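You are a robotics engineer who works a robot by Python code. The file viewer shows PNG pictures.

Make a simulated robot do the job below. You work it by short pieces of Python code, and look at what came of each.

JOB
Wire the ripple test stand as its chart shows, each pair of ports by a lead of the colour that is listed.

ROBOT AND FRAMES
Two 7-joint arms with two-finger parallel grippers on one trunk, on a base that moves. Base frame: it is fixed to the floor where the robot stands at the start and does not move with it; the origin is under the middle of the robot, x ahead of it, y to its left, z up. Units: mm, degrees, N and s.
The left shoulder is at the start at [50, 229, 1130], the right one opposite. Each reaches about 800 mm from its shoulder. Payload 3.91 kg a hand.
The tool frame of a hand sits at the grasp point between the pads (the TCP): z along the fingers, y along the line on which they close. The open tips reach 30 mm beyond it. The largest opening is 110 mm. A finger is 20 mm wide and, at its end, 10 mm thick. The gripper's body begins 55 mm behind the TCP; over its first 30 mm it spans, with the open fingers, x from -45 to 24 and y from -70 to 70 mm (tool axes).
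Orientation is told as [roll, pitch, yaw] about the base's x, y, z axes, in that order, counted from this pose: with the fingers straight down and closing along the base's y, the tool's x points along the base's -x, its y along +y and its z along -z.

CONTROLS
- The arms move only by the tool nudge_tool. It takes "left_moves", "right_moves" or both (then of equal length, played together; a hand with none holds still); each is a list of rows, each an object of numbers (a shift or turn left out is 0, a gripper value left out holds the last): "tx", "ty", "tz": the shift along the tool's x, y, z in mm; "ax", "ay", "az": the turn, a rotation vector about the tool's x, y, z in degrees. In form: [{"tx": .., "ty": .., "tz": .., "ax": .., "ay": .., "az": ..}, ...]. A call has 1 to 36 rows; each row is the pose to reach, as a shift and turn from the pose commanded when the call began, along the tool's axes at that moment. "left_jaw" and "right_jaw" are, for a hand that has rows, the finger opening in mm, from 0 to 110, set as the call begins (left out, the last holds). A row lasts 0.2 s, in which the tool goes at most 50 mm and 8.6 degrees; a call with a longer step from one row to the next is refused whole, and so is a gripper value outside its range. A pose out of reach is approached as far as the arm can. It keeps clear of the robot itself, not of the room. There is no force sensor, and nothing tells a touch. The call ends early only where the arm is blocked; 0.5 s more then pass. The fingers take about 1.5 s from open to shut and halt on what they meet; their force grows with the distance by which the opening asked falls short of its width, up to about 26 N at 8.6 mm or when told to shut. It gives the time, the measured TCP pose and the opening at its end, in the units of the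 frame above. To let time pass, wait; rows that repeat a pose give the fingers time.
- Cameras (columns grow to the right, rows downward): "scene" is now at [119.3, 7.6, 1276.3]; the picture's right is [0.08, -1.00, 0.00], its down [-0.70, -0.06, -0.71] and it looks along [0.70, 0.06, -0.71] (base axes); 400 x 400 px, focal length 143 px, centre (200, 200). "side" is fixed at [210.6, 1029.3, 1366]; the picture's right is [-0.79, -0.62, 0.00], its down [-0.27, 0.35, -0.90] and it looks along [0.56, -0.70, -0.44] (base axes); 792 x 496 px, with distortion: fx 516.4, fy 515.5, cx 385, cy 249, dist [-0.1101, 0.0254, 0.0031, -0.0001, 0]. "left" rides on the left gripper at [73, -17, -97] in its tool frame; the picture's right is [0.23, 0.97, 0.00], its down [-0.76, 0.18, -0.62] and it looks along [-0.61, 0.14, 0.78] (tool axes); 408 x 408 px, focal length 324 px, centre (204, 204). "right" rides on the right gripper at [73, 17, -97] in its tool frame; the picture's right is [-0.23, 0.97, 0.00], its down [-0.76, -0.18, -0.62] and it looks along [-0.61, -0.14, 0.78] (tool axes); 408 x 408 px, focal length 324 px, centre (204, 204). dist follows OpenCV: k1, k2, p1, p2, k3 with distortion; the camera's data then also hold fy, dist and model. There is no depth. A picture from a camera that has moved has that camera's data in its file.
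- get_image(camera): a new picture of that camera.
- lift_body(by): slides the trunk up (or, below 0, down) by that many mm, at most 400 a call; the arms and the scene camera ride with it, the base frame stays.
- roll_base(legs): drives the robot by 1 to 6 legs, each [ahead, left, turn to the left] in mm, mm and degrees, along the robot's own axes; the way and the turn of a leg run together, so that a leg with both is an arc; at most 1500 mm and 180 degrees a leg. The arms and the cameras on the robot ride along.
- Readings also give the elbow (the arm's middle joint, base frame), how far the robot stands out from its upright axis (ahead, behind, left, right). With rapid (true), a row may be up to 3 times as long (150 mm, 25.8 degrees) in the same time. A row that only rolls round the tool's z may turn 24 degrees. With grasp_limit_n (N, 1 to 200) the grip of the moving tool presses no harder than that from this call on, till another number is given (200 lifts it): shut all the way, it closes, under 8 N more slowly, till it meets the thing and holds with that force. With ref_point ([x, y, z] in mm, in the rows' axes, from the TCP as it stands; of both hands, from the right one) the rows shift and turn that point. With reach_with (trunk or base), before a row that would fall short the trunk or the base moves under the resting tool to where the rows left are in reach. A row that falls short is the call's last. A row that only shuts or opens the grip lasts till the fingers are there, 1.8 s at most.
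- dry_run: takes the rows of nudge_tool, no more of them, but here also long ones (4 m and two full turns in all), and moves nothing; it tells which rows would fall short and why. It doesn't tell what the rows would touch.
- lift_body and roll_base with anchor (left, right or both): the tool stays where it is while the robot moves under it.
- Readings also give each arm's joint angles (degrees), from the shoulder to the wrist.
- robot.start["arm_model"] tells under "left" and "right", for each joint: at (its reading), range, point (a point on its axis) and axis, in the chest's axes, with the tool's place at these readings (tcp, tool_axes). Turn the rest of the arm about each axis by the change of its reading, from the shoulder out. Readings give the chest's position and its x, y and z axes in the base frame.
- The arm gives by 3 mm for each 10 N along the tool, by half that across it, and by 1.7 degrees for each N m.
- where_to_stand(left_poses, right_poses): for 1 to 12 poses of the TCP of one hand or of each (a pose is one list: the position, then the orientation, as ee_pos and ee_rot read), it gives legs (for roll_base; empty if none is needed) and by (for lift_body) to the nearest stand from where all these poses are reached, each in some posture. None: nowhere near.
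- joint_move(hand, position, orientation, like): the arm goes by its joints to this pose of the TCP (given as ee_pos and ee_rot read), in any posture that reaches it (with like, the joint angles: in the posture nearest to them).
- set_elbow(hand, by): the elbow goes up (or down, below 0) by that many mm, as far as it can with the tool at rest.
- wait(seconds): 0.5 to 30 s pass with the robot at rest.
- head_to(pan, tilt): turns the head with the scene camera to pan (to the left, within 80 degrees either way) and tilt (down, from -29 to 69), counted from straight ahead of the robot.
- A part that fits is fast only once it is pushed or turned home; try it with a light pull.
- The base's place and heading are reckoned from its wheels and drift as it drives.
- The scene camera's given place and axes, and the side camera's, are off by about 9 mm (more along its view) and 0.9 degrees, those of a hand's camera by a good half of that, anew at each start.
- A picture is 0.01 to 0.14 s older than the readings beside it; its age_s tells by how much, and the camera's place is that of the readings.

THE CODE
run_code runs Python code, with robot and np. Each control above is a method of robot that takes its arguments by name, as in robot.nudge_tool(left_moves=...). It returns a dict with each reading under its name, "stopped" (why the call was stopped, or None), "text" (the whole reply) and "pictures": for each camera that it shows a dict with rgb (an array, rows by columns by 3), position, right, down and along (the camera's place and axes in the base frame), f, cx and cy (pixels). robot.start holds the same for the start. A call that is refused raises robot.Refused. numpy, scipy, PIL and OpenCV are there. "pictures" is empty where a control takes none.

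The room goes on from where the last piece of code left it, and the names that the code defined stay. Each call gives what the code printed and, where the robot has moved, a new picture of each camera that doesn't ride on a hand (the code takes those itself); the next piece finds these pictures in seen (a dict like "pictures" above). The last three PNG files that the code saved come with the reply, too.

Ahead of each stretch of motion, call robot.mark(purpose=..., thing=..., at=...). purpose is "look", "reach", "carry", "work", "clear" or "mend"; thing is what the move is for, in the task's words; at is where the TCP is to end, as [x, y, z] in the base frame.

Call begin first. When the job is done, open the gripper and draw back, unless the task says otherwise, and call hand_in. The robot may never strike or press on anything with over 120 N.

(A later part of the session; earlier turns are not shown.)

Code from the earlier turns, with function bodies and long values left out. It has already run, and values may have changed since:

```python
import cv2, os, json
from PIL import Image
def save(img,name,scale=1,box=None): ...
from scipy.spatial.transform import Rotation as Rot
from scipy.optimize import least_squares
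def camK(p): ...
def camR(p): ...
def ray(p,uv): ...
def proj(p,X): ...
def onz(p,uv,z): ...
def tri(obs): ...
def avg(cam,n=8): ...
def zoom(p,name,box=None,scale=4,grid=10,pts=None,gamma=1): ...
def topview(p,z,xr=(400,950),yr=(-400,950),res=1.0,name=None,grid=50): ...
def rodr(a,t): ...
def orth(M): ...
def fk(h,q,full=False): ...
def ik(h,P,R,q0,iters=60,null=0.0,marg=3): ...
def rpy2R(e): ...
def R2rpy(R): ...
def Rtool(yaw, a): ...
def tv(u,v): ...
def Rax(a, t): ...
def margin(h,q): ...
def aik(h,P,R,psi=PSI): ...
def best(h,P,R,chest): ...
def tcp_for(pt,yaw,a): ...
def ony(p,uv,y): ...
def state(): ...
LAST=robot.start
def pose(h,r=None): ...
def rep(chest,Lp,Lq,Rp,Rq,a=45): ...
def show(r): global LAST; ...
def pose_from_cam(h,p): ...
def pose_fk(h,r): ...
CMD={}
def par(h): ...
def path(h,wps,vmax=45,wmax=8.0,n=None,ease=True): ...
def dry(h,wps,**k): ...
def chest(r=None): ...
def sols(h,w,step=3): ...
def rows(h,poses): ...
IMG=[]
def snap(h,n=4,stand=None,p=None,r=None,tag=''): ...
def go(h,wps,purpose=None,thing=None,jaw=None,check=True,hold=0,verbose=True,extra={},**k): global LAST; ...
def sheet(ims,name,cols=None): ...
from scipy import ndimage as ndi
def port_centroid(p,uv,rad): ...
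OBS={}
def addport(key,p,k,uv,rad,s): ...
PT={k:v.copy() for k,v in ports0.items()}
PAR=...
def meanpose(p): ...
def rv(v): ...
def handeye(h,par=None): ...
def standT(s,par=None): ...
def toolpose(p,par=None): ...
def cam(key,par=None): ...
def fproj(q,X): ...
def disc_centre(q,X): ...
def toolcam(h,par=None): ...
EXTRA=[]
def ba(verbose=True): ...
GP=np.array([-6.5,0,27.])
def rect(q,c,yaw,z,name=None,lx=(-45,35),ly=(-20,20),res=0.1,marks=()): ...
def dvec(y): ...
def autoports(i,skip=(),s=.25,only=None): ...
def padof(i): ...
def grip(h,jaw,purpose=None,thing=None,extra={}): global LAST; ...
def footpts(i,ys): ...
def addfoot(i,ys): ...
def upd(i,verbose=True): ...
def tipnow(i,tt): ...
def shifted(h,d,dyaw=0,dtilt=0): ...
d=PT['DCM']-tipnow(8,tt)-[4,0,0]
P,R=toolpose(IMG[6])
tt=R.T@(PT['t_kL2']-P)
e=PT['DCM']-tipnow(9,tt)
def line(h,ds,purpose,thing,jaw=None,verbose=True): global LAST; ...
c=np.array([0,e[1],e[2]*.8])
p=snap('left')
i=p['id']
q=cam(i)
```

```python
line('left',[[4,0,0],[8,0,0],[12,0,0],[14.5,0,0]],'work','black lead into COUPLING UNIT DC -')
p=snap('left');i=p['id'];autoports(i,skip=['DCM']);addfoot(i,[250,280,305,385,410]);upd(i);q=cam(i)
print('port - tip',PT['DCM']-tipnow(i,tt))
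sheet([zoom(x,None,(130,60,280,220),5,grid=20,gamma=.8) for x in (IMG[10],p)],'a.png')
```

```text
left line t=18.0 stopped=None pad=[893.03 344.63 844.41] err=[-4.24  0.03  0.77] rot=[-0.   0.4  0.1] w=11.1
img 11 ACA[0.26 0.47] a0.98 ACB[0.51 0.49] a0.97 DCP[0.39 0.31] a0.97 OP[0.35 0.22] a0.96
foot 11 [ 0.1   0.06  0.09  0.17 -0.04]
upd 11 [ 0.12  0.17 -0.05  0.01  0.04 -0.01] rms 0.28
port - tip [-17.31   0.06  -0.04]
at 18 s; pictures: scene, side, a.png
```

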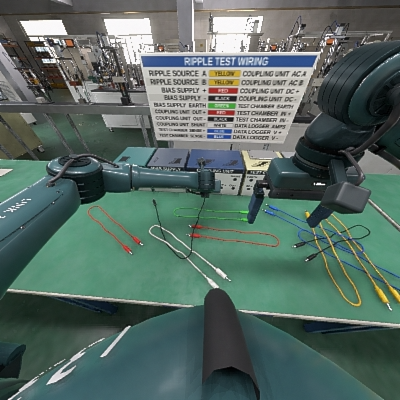

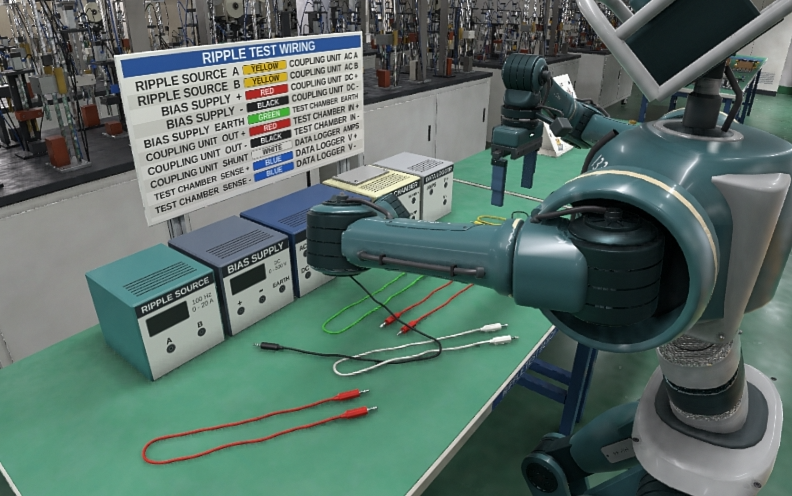

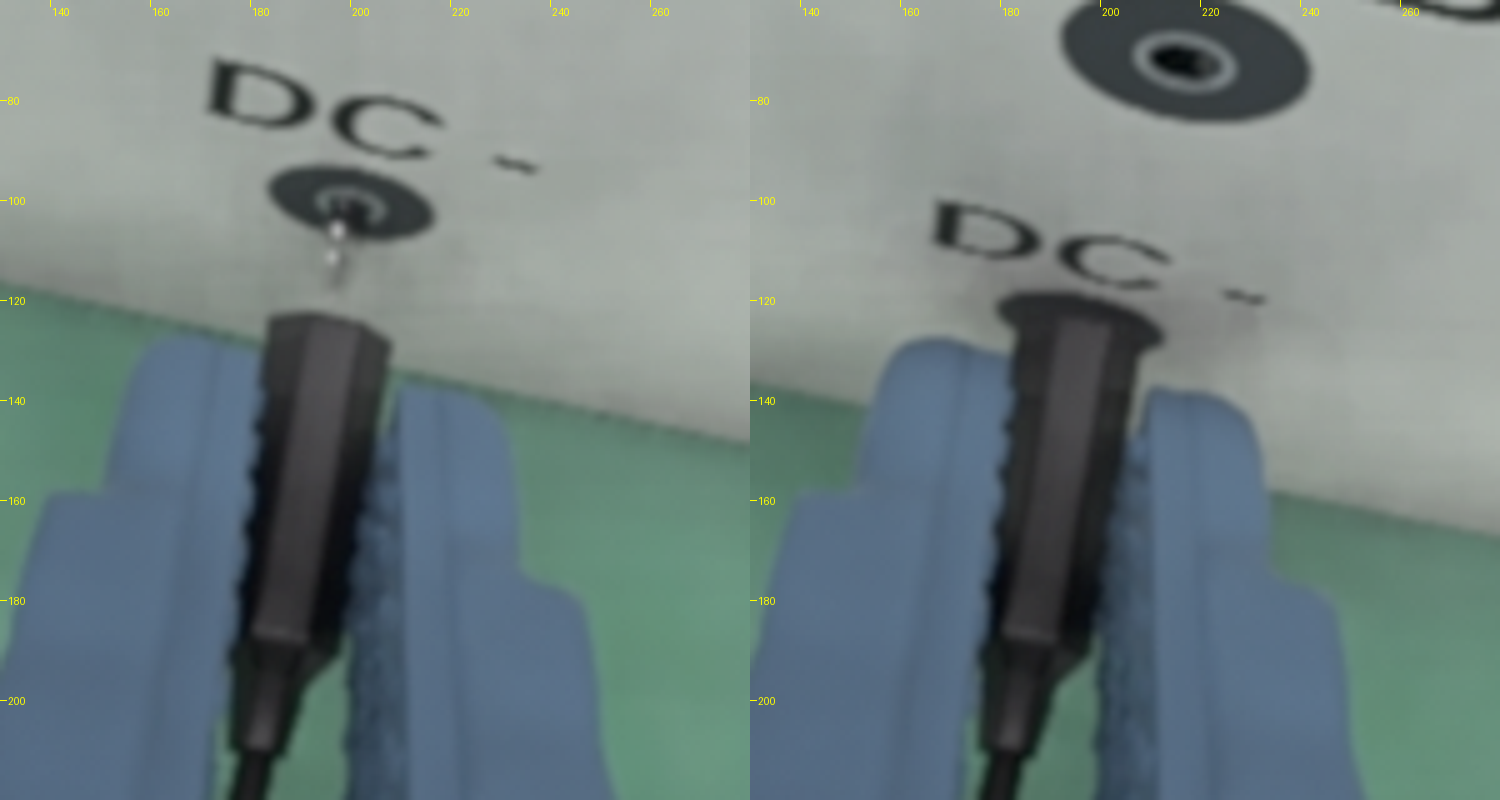

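```python
line('left',[[2,0,0]],'work','black lead into COUPLING UNIT DC -')
p=snap('left');i=p['id'];autoports(i,skip=['DCM']);addfoot(i,[250,280,305,385,410]);upd(i);q=cam(i)
print('port - tip',PT['DCM']-tipnow(i,tt))
sheet([zoom(x,None,(165,105,230,150),12,grid=10,gamma=.6) for x in (IMG[9],IMG[11],p)],'a.png',2)
```

```text
left line t=18.3 stopped=None pad=[894.33 345.53 843.41] err=[-4.94  0.93 -0.23] rot=[-0.   0.4  0.1] w=11.1
img 12 ACA[-0.15  1.91] a0.97 ACB[-0.75  1.63] a0.95 DCP[-0.07  1.09] a0.97 OP[-0.78  0.75] a0.95
foot 12 [-0.6  -0.61 -0.59 -0.72 -0.69]
upd 12 [ 0.33 -0.1   0.43  0.    0.01 -0.01] rms 0.17
port - tip [-18.72   0.07  -0.01]
at 18 s; pictures: scene, side, a.png
```

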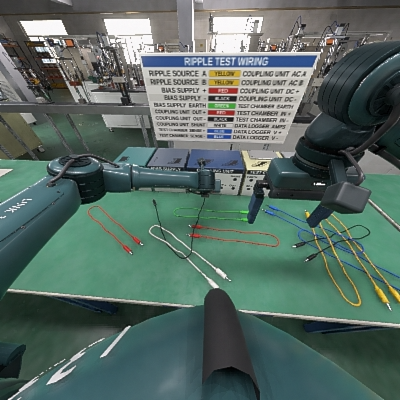

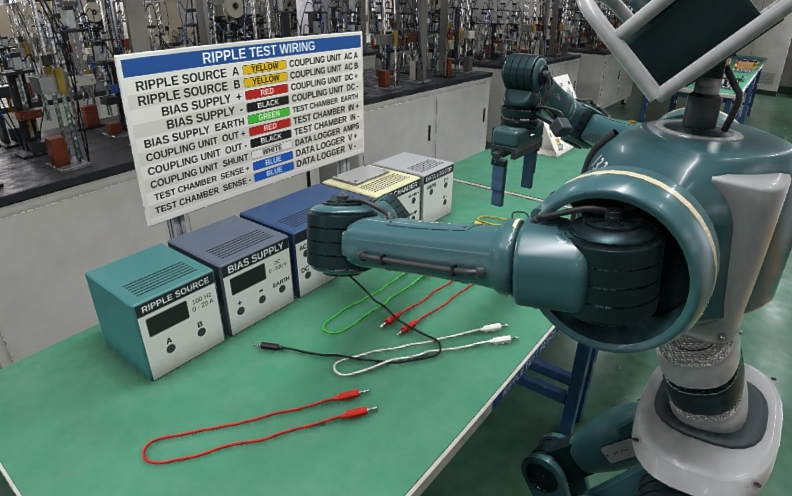

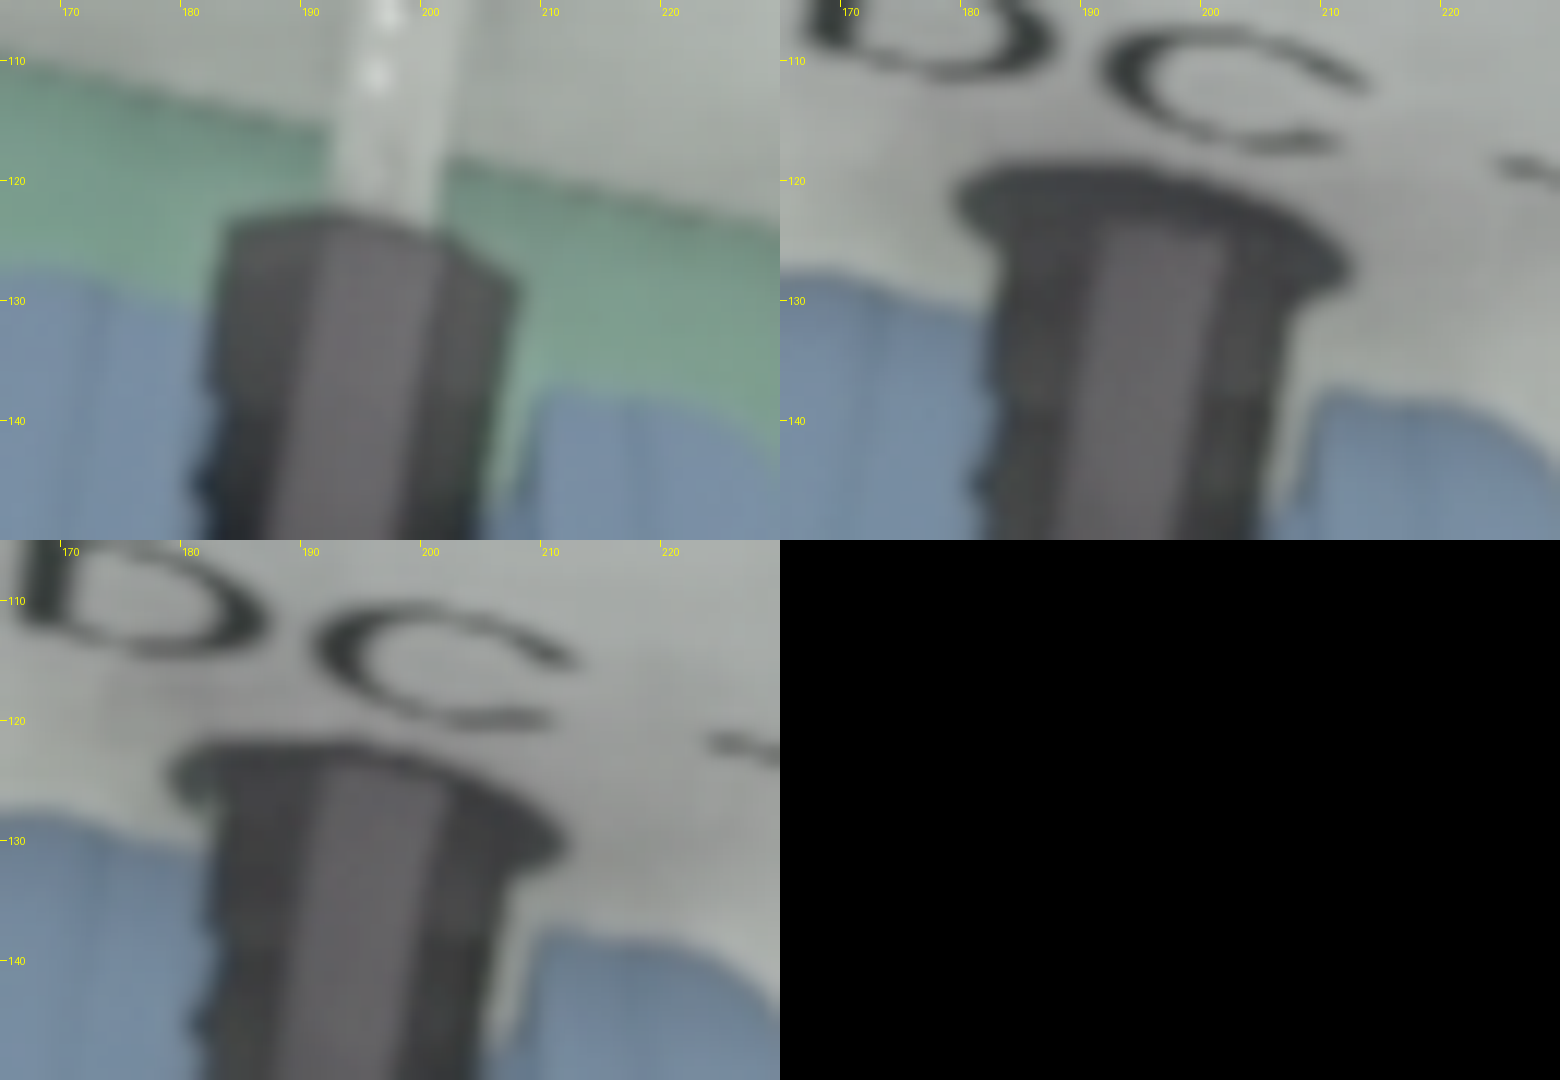

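```python
line('left',[[-6.5,0,0]],'work','black lead in COUPLING UNIT DC -')
p=snap('left');i=p['id'];autoports(i,skip=['DCM']);addfoot(i,[250,280,305,385,410]);upd(i);q=cam(i)
print('port - tip',PT['DCM']-tipnow(i,tt))
sheet([zoom(x,None,(165,105,230,150),12,grid=10,gamma=.6) for x in (IMG[12],p)],'a.png',2)
S3=avg('side',4);S3c=cam('S');S3c['rgb']=S3['rgb'];topview(S3c,801,xr=(430,950),yr=(100,900),res=.6,name='b.png')
```

```text
left line t=18.9 stopped=None pad=[894.24 345.53 843.14] err=[ 1.26  1.03 -0.63] rot=[-0.14 -0.1  -0.04] w=11.1
img 13 ACA[0.69 1.25] a0.99 ACB[1.2  1.46] a0.97 DCP[0.75 0.99] a0.97 OP[0.99 1.13] a0.95
foot 13 [-0.7  -0.64 -0.63 -0.55 -0.59]
upd 13 [ 0.5   0.4  -0.26  0.01  0.02  0.03] rms 0.24
port - tip [-18.69   0.07  -0.12]
at 19 s; pictures: scene, side, a.png, b.png
```

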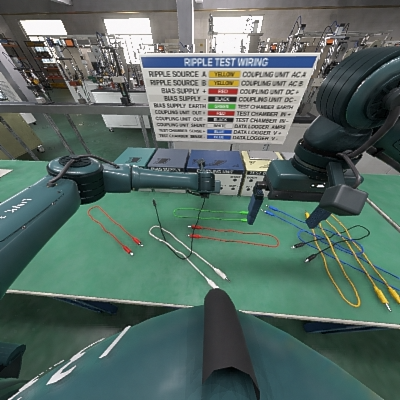

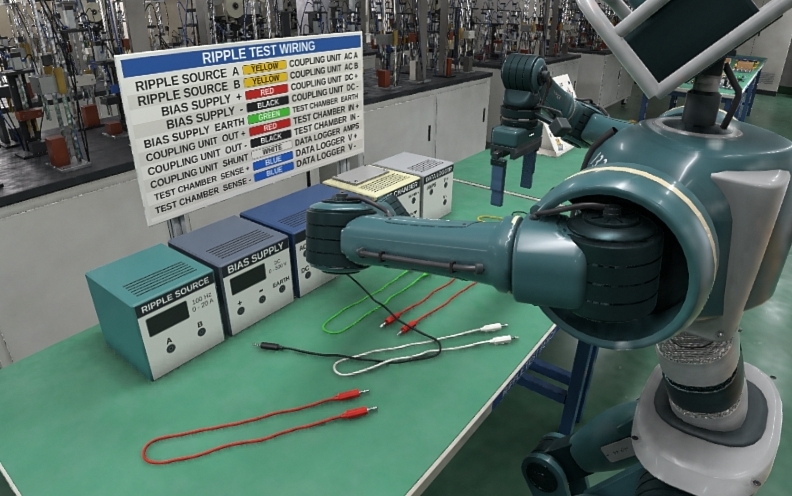

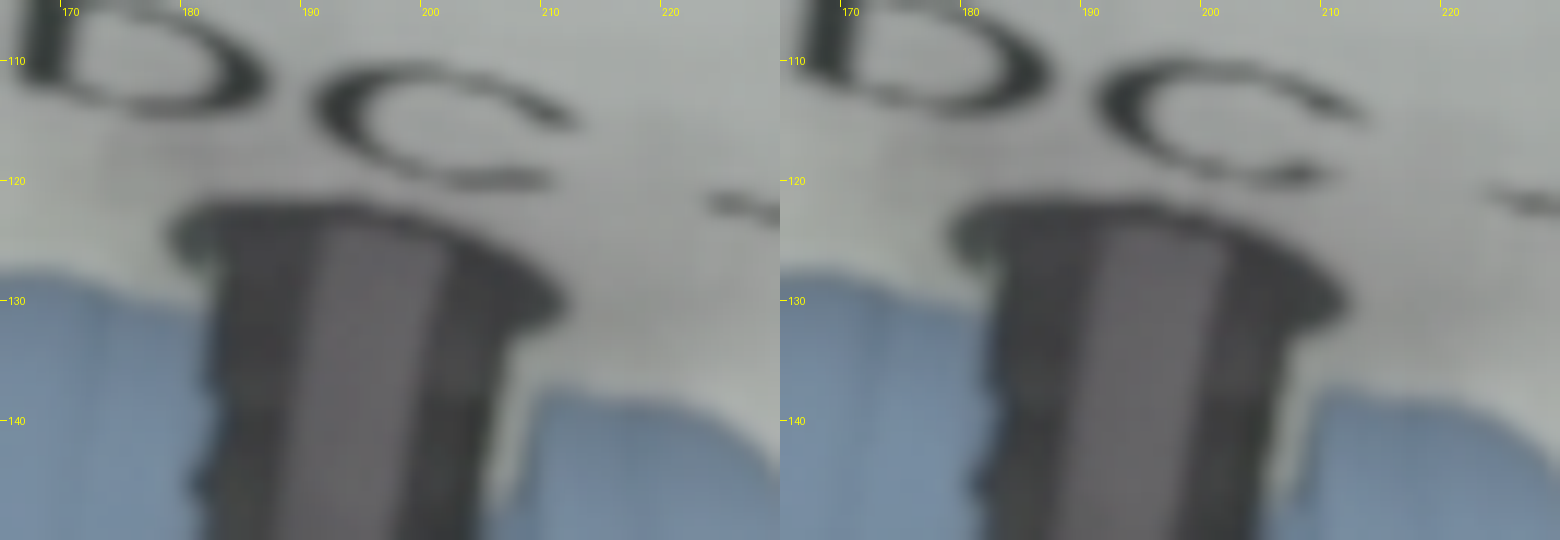

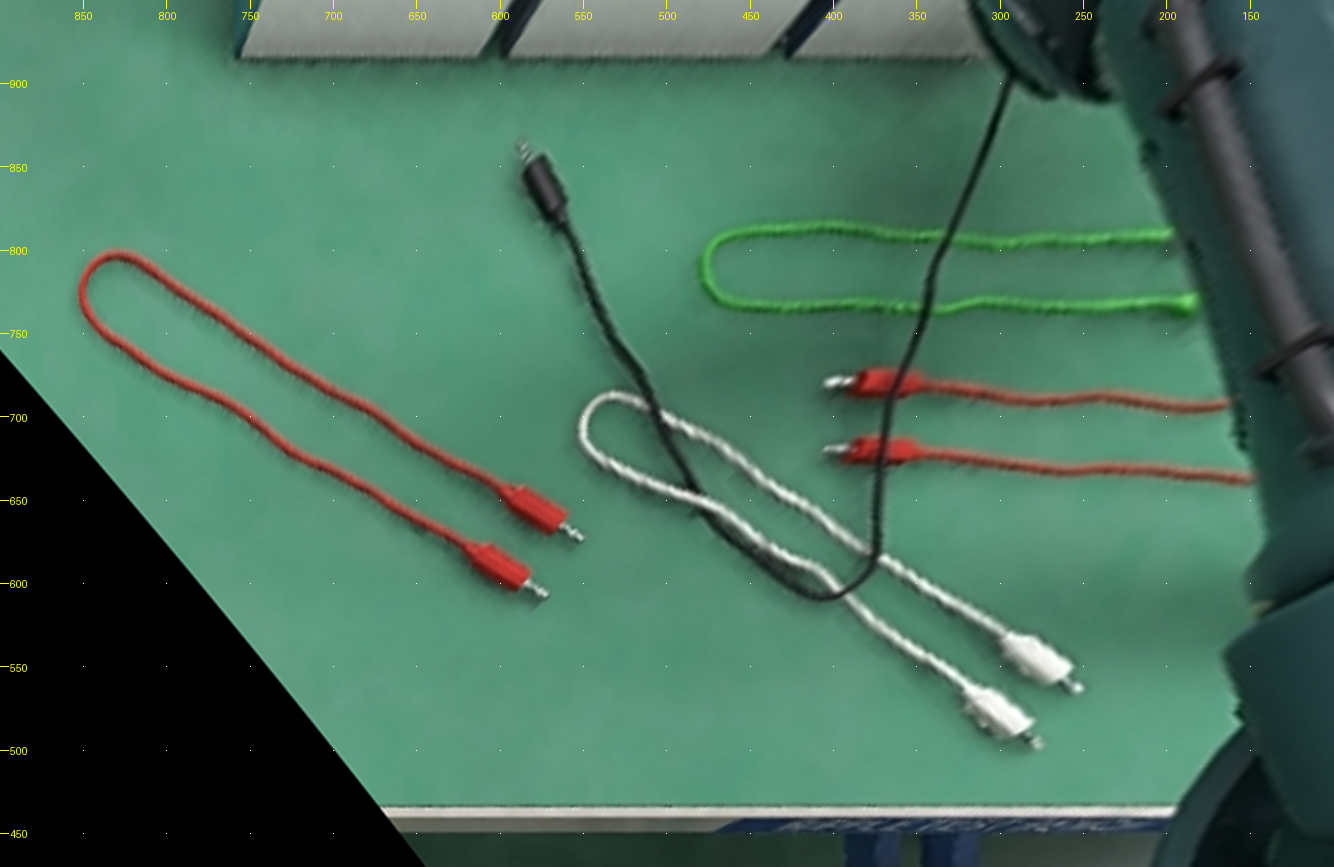

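```python
from scipy.optimize import minimize
ba(False)
ZP=PAR['glob'][3]
OCT=np.array([[np.cos(t),np.sin(t)] for t in np.pi/8+np.arange(8)*np.pi/4])*6/np.cos(np.pi/8)
def contour(q,F,yaw,srange=(-28,-2),pitch=0):
    d=dvec(yaw);l=dvec(yaw+90);up=np.array([0,0,1.])
    if pitch: d,up=d*np.cos(np.radians(pitch))+up*np.sin(np.radians(pitch)),up*np.cos(np.radians(pitch))-d*np.sin(np.radians(pitch))
    V=F+OCT[:,:1]*l+OCT[:,1:]*up
    a=fproj(q,F);t=fproj(q,F+d)-a;t/=np.linalg.norm(t);n=np.array([-t[1],t[0]])
    uv=fproj(q,V);s=(uv-a)@n;P=[];N=[];W=[]
    ss=np.arange(srange[0],srange[1]+.1,1.)
    for k,sg in((s.argmax(),1),(s.argmin(),-1)):
        P.append(fproj(q,V[k]+ss[:,None]*d));N.append(np.tile(n*sg,(len(ss),1)));W.append(np.ones(len(ss)))
    behind=(q['position']-F)@d<0
    for lat in(-5,-4.2,-3.4,3.4,4.2,5):
        hgt=min(6,8.485-abs(lat))*(1 if behind else -1)
        P.append(fproj(q,F+lat*l+hgt*up)[None]);N.append(t[None]);W.append([3.])
    return np.vstack(P),np.vstack(N),np.concatenate(W)
def findplug(i,F0,yaw0,R=6,dy=8,srange=(-28,-2),z=None,q=None):
    q=q or cam(i);img=np.sqrt(q['rgb'].astype(np.float32))*16;z=ZP if z is None else z
    def samp(X): return cv2.remap(img,(X[None,:,0]-.5).astype(np.float32),(X[None,:,1]-.5).astype(np.float32),cv2.INTER_LINEAR)[0]
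    imgs=[ndi.spline_filter(img[...,c].astype(float)) for c in range(3)]
    def samp3(X): return np.stack([ndi.map_coordinates(im,[X[:,1]-.5,X[:,0]-.5],prefilter=False,mode='nearest') for im in imgs],1)
    d0,l0=dvec(yaw0),dvec(yaw0+90)
    def Fof(x): return np.r_[F0[:2],z]+x[0]*d0+x[1]*l0+15*(dvec(yaw0+x[2])-d0)
    c0=None
    def score(x,e,sm):
        P,N,W=contour(q,Fof(x),yaw0+x[2],srange)
        D=sm(P-e*N)-sm(P+e*N)
        m=np.median(D,0);m=m/(np.linalg.norm(m)+1e-6)
        return (W*np.clip(D@m,-30,120)).sum()/W.sum()
    G=[(a,b,c) for a in np.arange(-R,R+.1,1.5) for b in np.arange(-R,R+.1,1.) for c in np.arange(-dy,dy+.1,4.)]
    sc=[score(np.array(x),2.0,samp) for x in G];x=np.array(G[int(np.argmax(sc))])
    for e in(1.5,.8):
        x=minimize(lambda x:-score(x,e,samp3),x,method='Nelder-Mead',options=dict(xatol=.01,fatol=.005,initial_simplex=x+np.vstack([np.zeros(3),np.diag([.6,.4,1.5])]))).x
    return Fof(x),yaw0+x[2],score(x,1.5,samp3)
import time;t0=time.time()
F0=PT['t_kL2']-18*dvec(27.8)
for i,sr in((4,(-28,-2)),(5,(-28,-2)),(6,(-28,-2)),(7,(-5,-1))):
    F,y,s=findplug(i,F0+[1,-2,0],25,srange=sr) if i<7 else findplug(i,F0,27.8,R=1.5,dy=0,srange=sr)
    print(i,F,round(y,1),round(s),'tip-F',(PT['t_kL2']-F)@dvec(y),(PT['t_kL2']-F)@dvec(y+90))
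print(time.time()-t0)
P,R=toolpose(IMG[6]);tt=R.T@(PT['t_kL2']-P)
for i in(10,11,12,13):print(PT['DCM']-tipnow(i,tt))
```

```text
chi2/dof 0.19
left [-0.45  6.58 -3.3  -0.26  0.27 -0.03] +- [0.53 0.28 1.   0.08 0.08 0.09]
right [-9.37 -1.24  3.83 -0.09  0.03 -0.04] +- [0.61 0.81 0.97 0.21 0.26 0.17]
S [ 6.91 -6.57 -4.17  0.22  0.2  -0.14] +- [3.45 2.35 3.23 0.15 0.19 0.12]
st0 [-1.89 -2.84  0.13] +- [1.42 1.39 0.21]
glob [914.27   0.   843.09 804.34] +- [0.55 1.63 1.06 1.41]
fing [ 9.4   0.58 30.  ] +- [0.14 0.24 0.57]
foot [-40.96] +- [0.23]
4 [861.78 544.82 804.34] 28.1 84 tip-F 19.09642020581496 -0.16842130246495157
5 [862.01 544.89 804.34] 27.8 66 tip-F 18.8576771225836 -0.017824523519209576
6 [862.02 544.82 804.34] 27.6 59 tip-F 18.87886734886431 0.10216170244161996
7 [861.96 544.85 804.34] 26.8 88 tip-F 18.916833683188468 0.3270981420332998
0.6091070175170898
[-5.39  0.07  0.03]
[-17.28   0.04  -0.04]
[-18.69   0.06  -0.01]
[-18.66   0.06  -0.12]
at 19 s; pictures: none, as the robot has not moved
```

```python
TL=45.;BACK=20.
def near(y,ref): return ref+(y-ref+180)%360-180
PL={}
def look(h,F0,yaw0,name='a.png',R=6,dy=8,full=True):
    p=snap(h);i=p['id'];F,y,s=findplug(i,F0,yaw0,R=R,dy=dy)
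    PL[h]=dict(F=F,yaw=y,i=i);print('plug img',i,'F',F,'yaw',round(y,1),'score',round(s),'moved',F[:2]-F0[:2])
    q=cam(i)
    ims=[rect(q,F,y,ZP,None,lx=(-55,35),ly=(-40,40),res=.2,marks=(0,-30))]
    if full: ims.append(zoom(p,None,(0,0,408,300),1,grid=0,gamma=.8).resize((612,450),Image.BICUBIC))
    W=Image.new('RGB',(sum(x.width for x in ims),450));x0=0
    for x in ims:W.paste(x,(x0,0));x0+=x.width
    W.save(name);return F,y
def release(h,thing):
    grip(h,32,'clear',thing)
def hoverw(F,yaw,dz=32,back=BACK): return [*(F[:2]-back*dvec(yaw)[:2]),ZP+dz,yaw,TL]
release('left','black lead')
w=par('left');F0=PT['t_kL1']-18.9*dvec(28)
go('left',[[w[0]-22,w[1]+3,w[2]+25,360,45],[835,470,885,374,45],hoverw(F0,388)],'reach','black lead')
F,y=look('left',F0,388);autoports(PL['left']['i'])
```

```text
grip left t 19.7 w 31.9 err [-0.24  1.63 -0.63] None
left n=8 t=21.9 stopped=None pad=[827.88 574.12 836.26] err=[-0.6   0.1  -0.13] rot=[ 0.09 -0.18 -0.1 ] w=31.9 q=[84.2, 42.0, -108.4, 103.6, -146.5, 77.4, 106.3] el=[556.8, 748.5, 1102.8] chestz=1131.4
plug img 14 F [845.8  583.28 804.34] yaw 387.5 score 72 moved [-0.26 -0.11]
img 14 BP[-2.15  1.19] a0.95 BM[-2.13  1.4 ] a0.95
at 22 s; pictures: scene, side, a.png
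```

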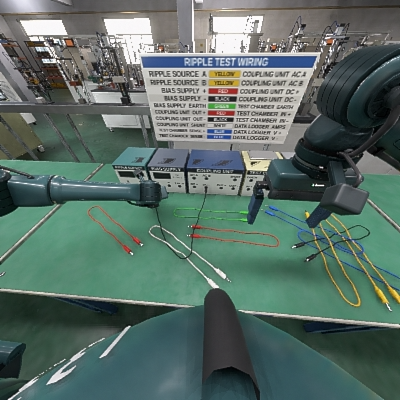

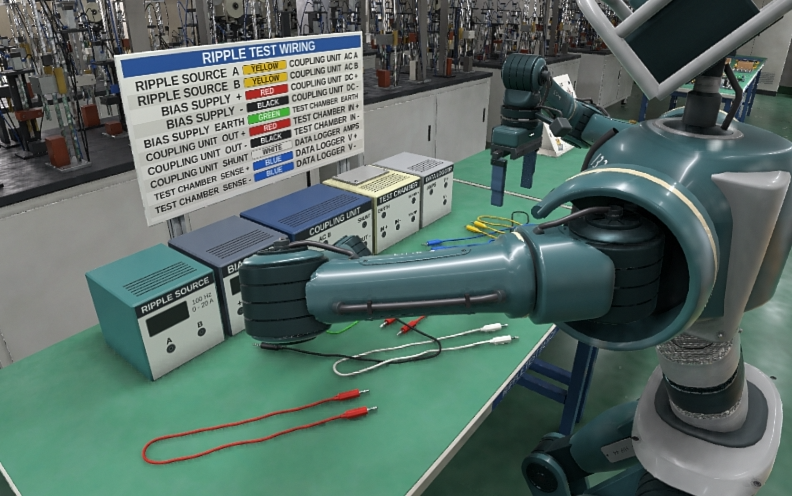

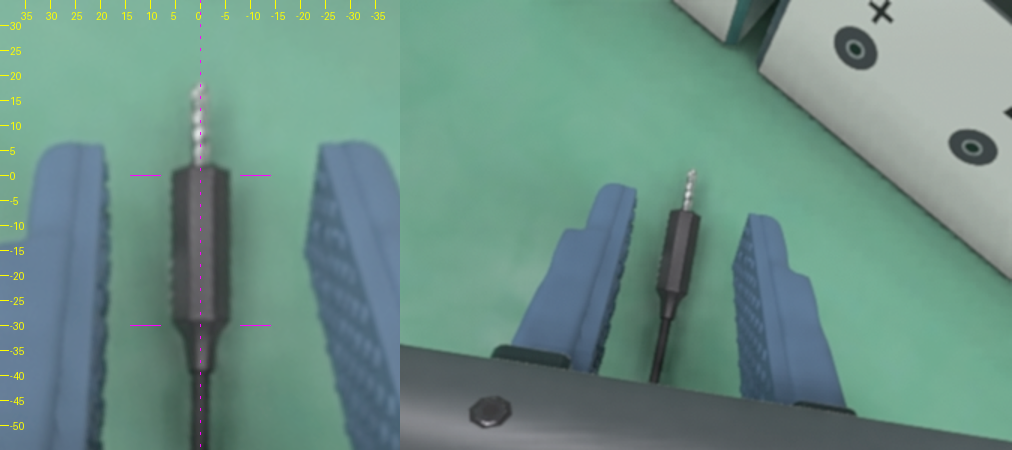

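```python
HELD={};CORR={'left':np.zeros(2),'right':np.zeros(2)}
def padz(h,i):
    P,R=toolpose(IMG[i]);return P+R@GP
def descend(h,thing,back=BACK,dz=-.1,pre=None):
    F,y,i=PL[h]['F'],PL[h]['yaw'],PL[h]['i'];w=par(h);y=near(y,w[3])
    off=w[:3]-padz(h,i);P,R=toolpose(IMG[i]);yo=w[3]-near(np.degrees(np.arctan2(R[0,1],-R[1,1])),w[3])
    t=F-back*dvec(y)+off+[0,0,dz];wps=[[*t,y+yo,TL]]
    if pre: wps=[[*(t+a*dvec(y)+b*dvec(y+90)+[0,0,c]),y+yo,TL] for a,b,c in pre]+wps
    go(h,wps,'reach',thing,vmax=14,wmax=4,verbose=False)
    p=snap(h);j=p['id'];F2,y2,s=findplug(j,F,y,R=3,dy=4);P,R=toolpose(p)
    rel=Rtool(0,TL)@(R.T@(F2-P)-GP);dyaw=near(y2-np.degrees(np.arctan2(R[0,1],-R[1,1])),0)
    print('down img',j,'plug rel pad',rel,'dyaw',round(dyaw,1),'score',round(s),'shift',F2-F)
    PL[h]=dict(F=F2,yaw=y2,i=j)
    if abs(rel[1])>3 or abs(dyaw)>6 or not 17.5<rel[0]<25 or abs(rel[2])>1.8: raise RuntimeError('check the plug')
def close(h,thing):
    r=grip(h,0,'reach',thing);p=snap(h);j=p['id'];P,R=toolpose(p);ty=np.degrees(np.arctan2(R[0,1],-R[1,1]))
    F0=PL[h]['F'];F0=F0-((F0-P)@R[:,1])*R[:,1]
    F,y,s=findplug(j,F0,ty,R=1.5,dy=0,srange=(-5,-1))
    Ft=R.T@(F-P);dt=R.T@dvec(ty);rel=Rtool(0,TL)@(Ft-GP)
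    HELD[h]=dict(Ft=Ft,dt=dt,i=j,F=F,ty=ty);print('held img',j,'rel pad',rel,'dyaw',round(near(y-ty,0),1),'score',round(s))
    if not 10<r[h+'_width']<12.2: raise RuntimeError('width')
def inhand(h,i):
    H=HELD[h];q=cam(H['i']);q['rgb']=IMG[i]['rgb'];F,y,s=findplug(i,H['F'],H['ty'],R=1.5,dy=0,srange=(-5,-1),q=q)
    d=F-H['F'];return np.array([d@dvec(H['ty']),d@dvec(H['ty']+90)])
def tiptool(h): return HELD[h]['Ft']+18.9*HELD[h]['dt']
def portw(h,k,gap,yaw=360):
    R=Rtool(yaw,TL);t=PT[k]-[gap,0,0]-R@(tiptool(h)-GP);return [*t,yaw,TL]
FILLED=set(['DCM'])
EDGES=[(690,750),(615,680),(455,590),(195,415),(10,170),(-135,-25)]
def measure(h,k,skip=(),foot=True):
    p=snap(h);i=p['id'];autoports(i,skip=FILLED|set(skip))
    if foot:
        y0=PT[k][1];ys=[y for y in y0+np.array([-100,-75,-45,-28,28,45,75]) if any(a<y<b for a,b in EDGES) and all(abs(y-PT[f][1])>17 for f in FILLED)]
        pts=[(y,x) for y in ys for x in footpts(i,[y])]
        if pts:
            m=np.median([x[1] for y,x in pts]);ys=[y for y,x in pts if abs(x[1]-m)<.8]
            if len(ys)>=2: addfoot(i,ys)
    upd(i);P,R=toolpose(p);e=PT[k]-(P+R@tiptool(h));d=R@HELD[h]['dt']
    print('port-tip',e,'axis yaw,pitch',np.degrees([np.arctan2(d[1],d[0]),np.arcsin(d[2])]));return i,e
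ERR={}
def carry(h,k,via,thing,gap=5,yaw=360,**kw):
    w=portw(h,k,gap,yaw);w2=list(w);w2[0]-=22;w2[2]+=1
    go(h,via+[w2,w],'carry',thing,vmax=40,**kw)
    i,e=measure(h,k);ERR[h]=e;print('in-hand shift',inhand(h,i));q=cam(i);P,R=toolpose(IMG[i])
    sheet([zoom(IMG[HELD[h]['i']],None,(140,50,270,220),3,grid=0,gamma=.8),zoom(IMG[i],None,(140,50,270,220),3,grid=0,pts=[fproj(q,PT[k]),fproj(q,P+R@tiptool(h))],gamma=.8)],'a.png')
upd(14);F,y,s=findplug(14,F,y);PL['left']=dict(F=F,yaw=y,i=14)
descend('left','black lead');close('left','black lead')
carry('left','BM',[[826,562,835,378,45]],'black lead to BIAS SUPPLY -')
```

```text
upd 14 [ 0.96 -0.4   0.33 -0.01 -0.02  0.  ] rms 0.44
down img 15 plug rel pad [20.34 -0.23 -0.69] dyaw -0.1 score 65 shift [-0.69  0.07  0.  ]
grip left t 23.8 w 10.8 err [-0.95 -1.19  0.14] None
held img 16 rel pad [19.93 -0.15 -0.4 ] dyaw 0.2 score 92
left n=6 t=25.5 stopped=None pad=[870.24 519.68 842.44] err=[-0.28 -0.75 -1.16] rot=[-0.14 -0.1  -0.24] w=10.8 q=[87.3, 42.1, -110.3, 98.6, -144.8, 52.6, 83.9] el=[558.6, 747.3, 1113.0] chestz=1131.4
img 17 BP[0.29 3.12] a0.93 BM[0.53 2.99] a0.93 BE[0.32 2.7 ] a0.93
foot 17 [-1.97 -2.01 -2.17 -2.27]
upd 17 [ 1.29  0.42  0.15  0.01 -0.01 -0.01] rms 0.32
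port-tip [ 4.85 -0.63  0.9 ] axis yaw,pitch [-0.17 -0.09]
in-hand shift [-0.05 -0.06]
at 25 s; pictures: scene, side, a.png
```

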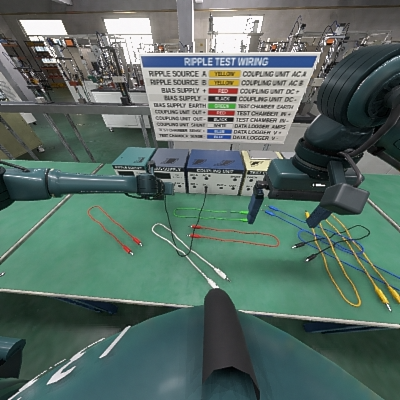

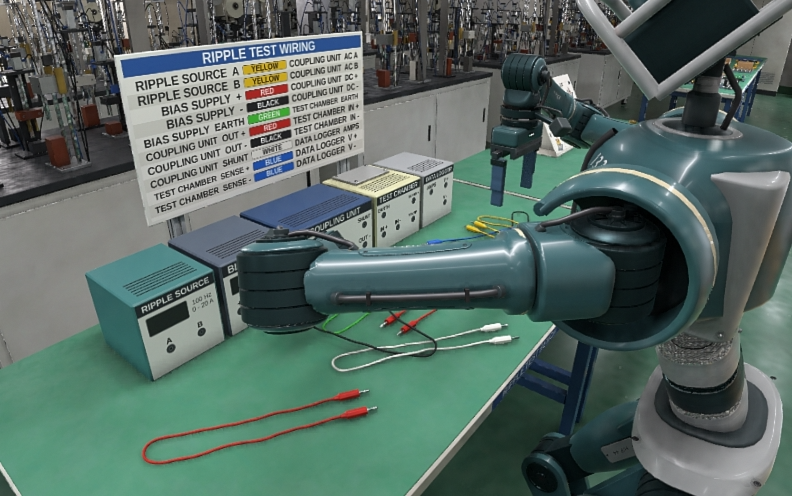

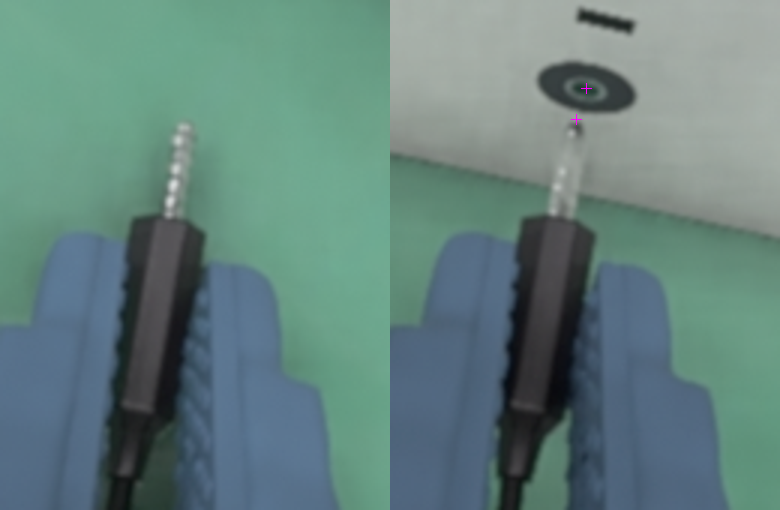

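```python
def insert(h,k,thing,total=25.0):
    e=ERR[h];c=np.array([0,e[1],e[2]]);g=e[0]
    if np.hypot(e[1],e[2])>2.5: raise RuntimeError('align first')
    line(h,[c+[g-3,0,0],c+[g,0,0],c+[g+3.5,0,0],c+[g+7,0,0]],'work',thing)
    i,e=measure(h,k,skip=[k]);sh=inhand(h,i);print('in-hand shift',sh)
    if e[0]>-3.8 or abs(sh[0])>.7 or abs(sh[1])>.5:
        zoom(IMG[i],'a.png',(140,50,270,220),5,grid=0,gamma=.8);raise RuntimeError('not entered')
    home(h,k,thing,total-7)
def home(h,k,thing,rest):
    line(h,[[rest*.3,0,0],[rest*.6,0,0],[rest*.87,0,0],[rest,0,0],[rest,0,0],[rest-7.2,0,0]],'work',thing)
    i,e=measure(h,k,skip=[k]);sh=inhand(h,i);print('in-hand shift',sh,'depth',round(-e[0]+sh[0],2))
    zoom(IMG[i],'b.png',(150,90,250,170),6,grid=0,gamma=.6)
    FILLED.add(k);return -e[0]+sh[0]
insert('left','BM','black lead into BIAS SUPPLY -')
```

```text
left line t=26.6 stopped=None pad=[879.75 521.03 843.59] err=[-2.53  1.18 -0.86] rot=[-0.07  0.1  -0.17] w=10.8
img 18 BP[-0.36  3.08] a0.93 BE[-0.89  2.7 ] a0.92
foot 18 [-2.14 -2.33 -2.28 -2.28]
upd 18 [ 1.18 -0.03  0.54 -0.   -0.02  0.  ] rms 0.14
port-tip [-5.84 -0.16 -0.21] axis yaw,pitch [-0.17 -0.18]
in-hand shift [-0.05 -0.02]
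left line t=28.2 stopped=None pad=[893.44 521.38 844.94] err=[0.27 1.58 0.44] rot=[-0.14 -0.1  -0.24] w=10.8
img 19 BP[-1.25  2.13] a0.95 BE[-0.99  1.95] a0.93
foot 19 [-1.58 -1.7  -1.82 -1.74]
upd 19 [ 1.02 -0.33  0.11 -0.   -0.01 -0.01] rms 0.15
port-tip [-18.68  -0.12  -0.22] axis yaw,pitch [-0.22 -0.12]
in-hand shift [ 0.73 -0.24] depth 19.41
at 28 s; pictures: scene, side, b.png
```

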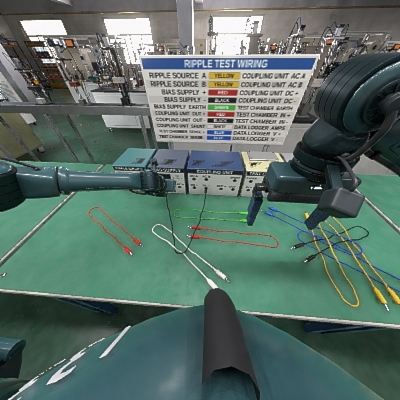

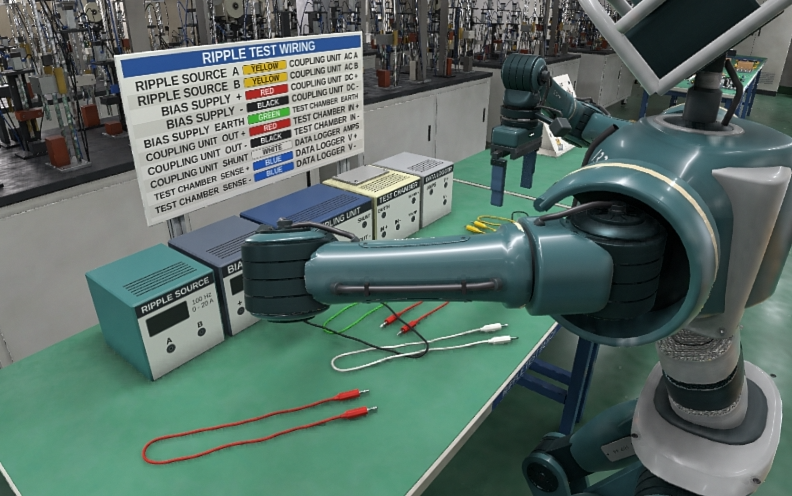

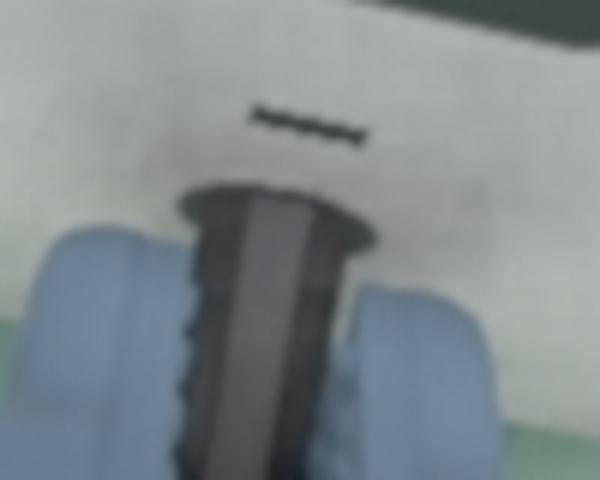

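```python
release('left','black lead')
w=par('left');F0=PT['t_rL1']-18.9*dvec(240)
go('left',[[w[0]-25,w[1],w[2]+28,358,45],[740,555,895,305,45],hoverw(F0,240)],'reach','red lead')
F,y=look('left',F0,240)
```

```text
grip left t 28.8 w 31.9 err [-0.33  3.48  0.04] None
left n=18 t=32.8 stopped=None pad=[642.73 588.   835.96] err=[-0.5   1.6  -0.43] rot=[-0.28 -0.08  0.21] w=31.9 q=[81.8, 64.6, -106.5, 90.3, -46.8, 74.9, -109.1] el=[466.2, 827.4, 1115.3] chestz=1143.8
plug img 20 F [632.34 567.91 804.34] yaw 238.3 score 79 moved [-0.81 -1.31]
at 33 s; pictures: scene, side, a.png
```

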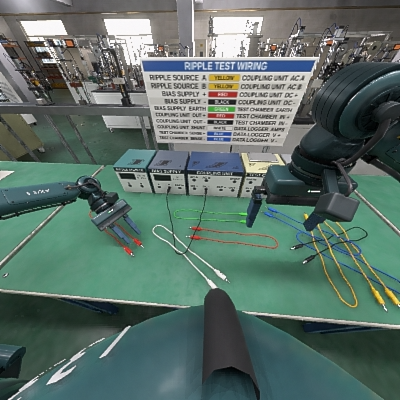

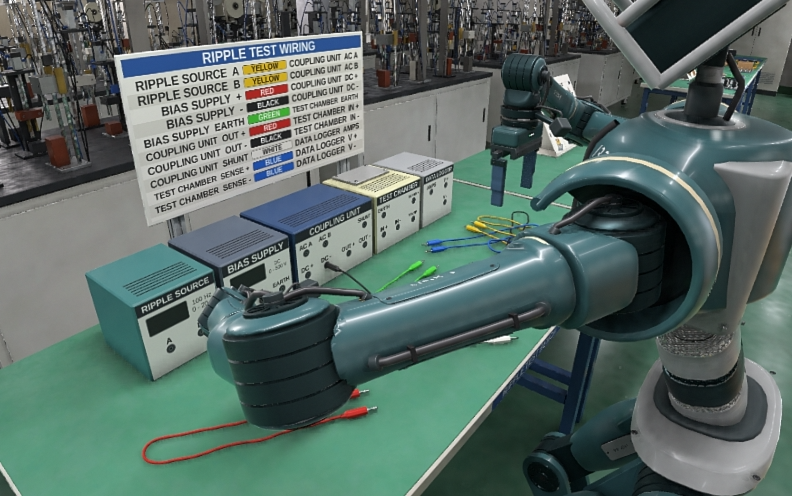

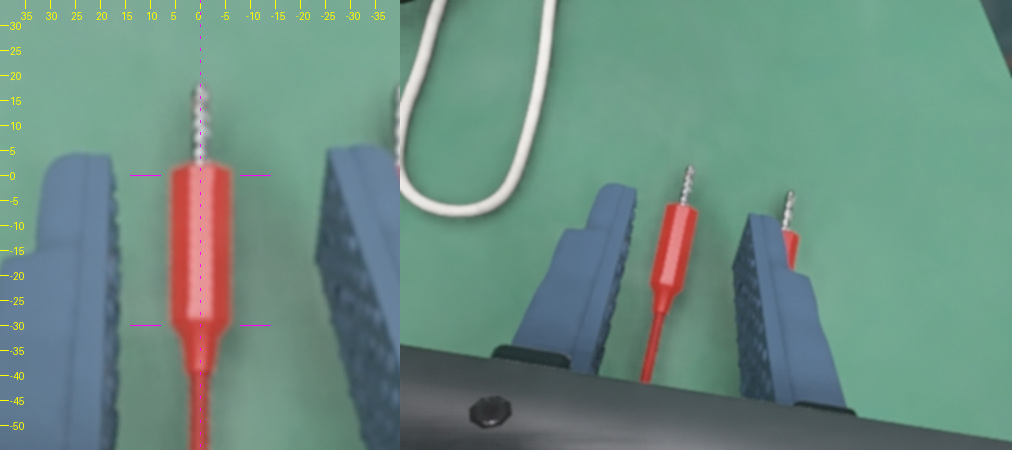

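```python
descend('left','red lead');close('left','red lead')
w=par('left')
carry('left','BP',[[w[0]+12,w[1]+6,850,w[3]+14,45],[770,582,872,322,45]],'red lead to BIAS SUPPLY +')
```

```text
down img 21 plug rel pad [19.42  0.37 -0.74] dyaw -0.2 score 76 shift [0.67 0.18 0.  ]
grip left t 34.6 w 11.1 err [-0.52  2.04  0.8 ] None
held img 22 rel pad [19.36 -0.28 -0.81] dyaw -0.3 score 85
left n=18 t=38.8 stopped=None pad=[870.54 573.07 843.34] err=[-0.52  2.26 -0.55] rot=[-0.  -0.1 -0.1] w=11.1 q=[81.5, 49.7, -104.1, 97.9, -145.4, 48.7, 75.7] el=[528.9, 776.8, 1105.5] chestz=1140.7
img 23 BP[-0.56  2.04] a0.94
foot 23 [-1.61 -1.71 -1.86 -1.75]
upd 23 [ 0.87 -0.07  0.31 -0.   -0.02 -0.  ] rms 0.16
port-tip [ 5.06 -1.52  0.09] axis yaw,pitch [-0.14  0.25]
in-hand shift [-0.37 -0.08]
at 39 s; pictures: scene, side, a.png
```

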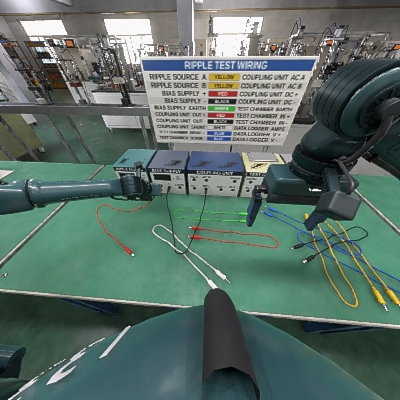

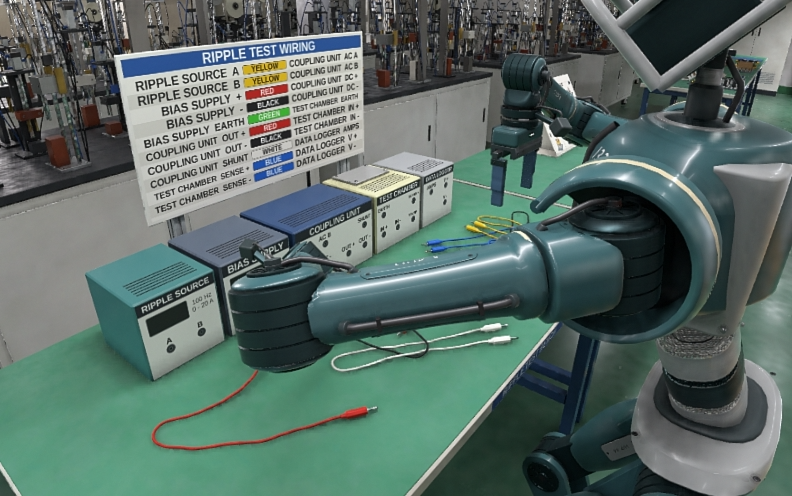

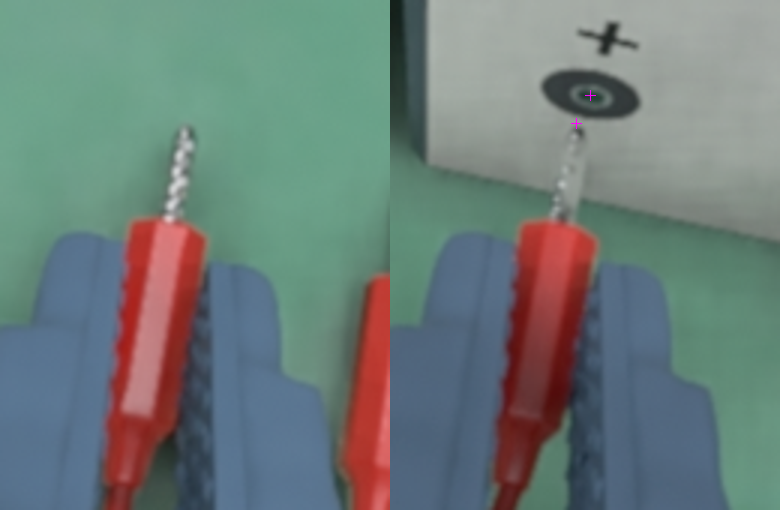

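```python
def profile(h,i,j=None):
    H=HELD[h];q=cam(H['i']);d=dvec(H['ty']);l=dvec(H['ty']+90);s=np.arange(-48,24,.1)
    out=[]
    for k in (H['i'],i):
        X=H['F']+s[:,None,None]*d+np.linspace(-1.2,1.2,7)[None,:,None]*l;uv=fproj(q,X)
        out.append(np.stack([ndi.map_coordinates(IMG[k]['rgb'][...,c].astype(float),[uv[...,1]-.5,uv[...,0]-.5],order=3).mean(1) for c in range(3)],1))
    return s,out
def cmp(h,i,name='a.png'):
    H=HELD[h];q=cam(H['i']);ims=[]
    for k in(H['i'],i):
        qq=dict(q);qq['rgb']=IMG[k]['rgb'];ims.append(rect(qq,H['F'],H['ty'],ZP,None,lx=(-46,24),ly=(-12,12),res=.1,marks=(18.9,2,-29.5,-39)))
    sheet(ims,name)
cmp('left',23)
```

```text
at 39 s; pictures: a.png
```

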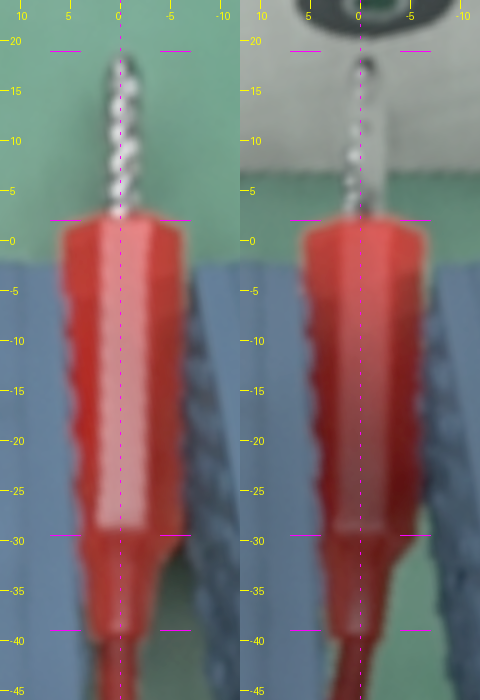

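```python
ERR['left'][0]+=.35
insert('left','BP','red lead into BIAS SUPPLY +')
```

```text
left line t=39.9 stopped=None pad=[882.24 571.05 843.64] err=[-1.24  1.68 -0.35] rot=[ 0.07 -0.1   0.07] w=11.1
img 24
foot 24 [-1.07 -1.01 -1.38 -1.6  -1.43]
upd 24 [ 0.68 -0.    0.2   0.01 -0.02 -0.02] rms 0.32
port-tip [-6.51 -0.66  0.03] axis yaw,pitch [0.04 0.24]
in-hand shift [-0.4  -0.05]
left line t=41.5 stopped=None pad=[895.35 569.87 842.79] err=[ 1.16  0.48 -1.15] rot=[0.07 0.1  0.17] w=11.1
img 25
foot 25 [-0.57 -0.83]
upd 25 [ 0.33 -0.    0.09  0.   -0.01 -0.01] rms 0.24
port-tip [-19.11  -0.03   0.24] axis yaw,pitch [0.15 0.13]
in-hand shift [0.57 0.05] depth 19.68
at 42 s; pictures: scene, side, b.png
```

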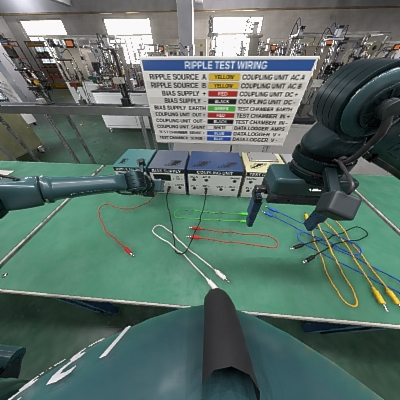

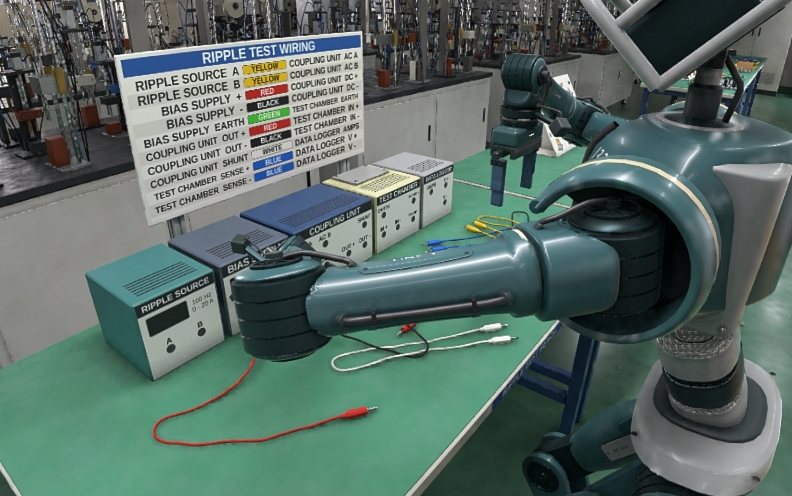

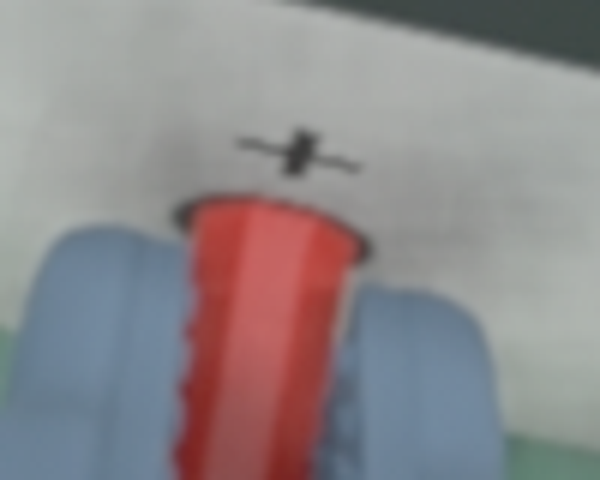

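```python
release('left','red lead')
w=par('left');F0=PT['t_rL2']-18.9*dvec(238)+[-.5,-1,0]
go('left',[[w[0]-25,w[1],w[2]+28,358,45],[720,590,895,305,45],hoverw(F0,238)],'reach','red lead')
F,y=look('left',F0,238)
```

```text
grip left t 42.3 w 31.9 err [-1.24  0.38 -0.65] None
left n=18 t=46.2 stopped=None pad=[608.67 607.89 834.79] err=[-1.09  1.7  -1.63] rot=[-0.33  0.04 -0.16] w=31.9 q=[83.9, 69.8, -110.5, 95.1, -47.7, 75.3, -112.2] el=[440.5, 837.1, 1123.9] chestz=1146.0
plug img 26 F [597.96 589.87 804.34] yaw 238.8 score 84 moved [-1.24  0.53]
at 46 s; pictures: scene, side, a.png
```

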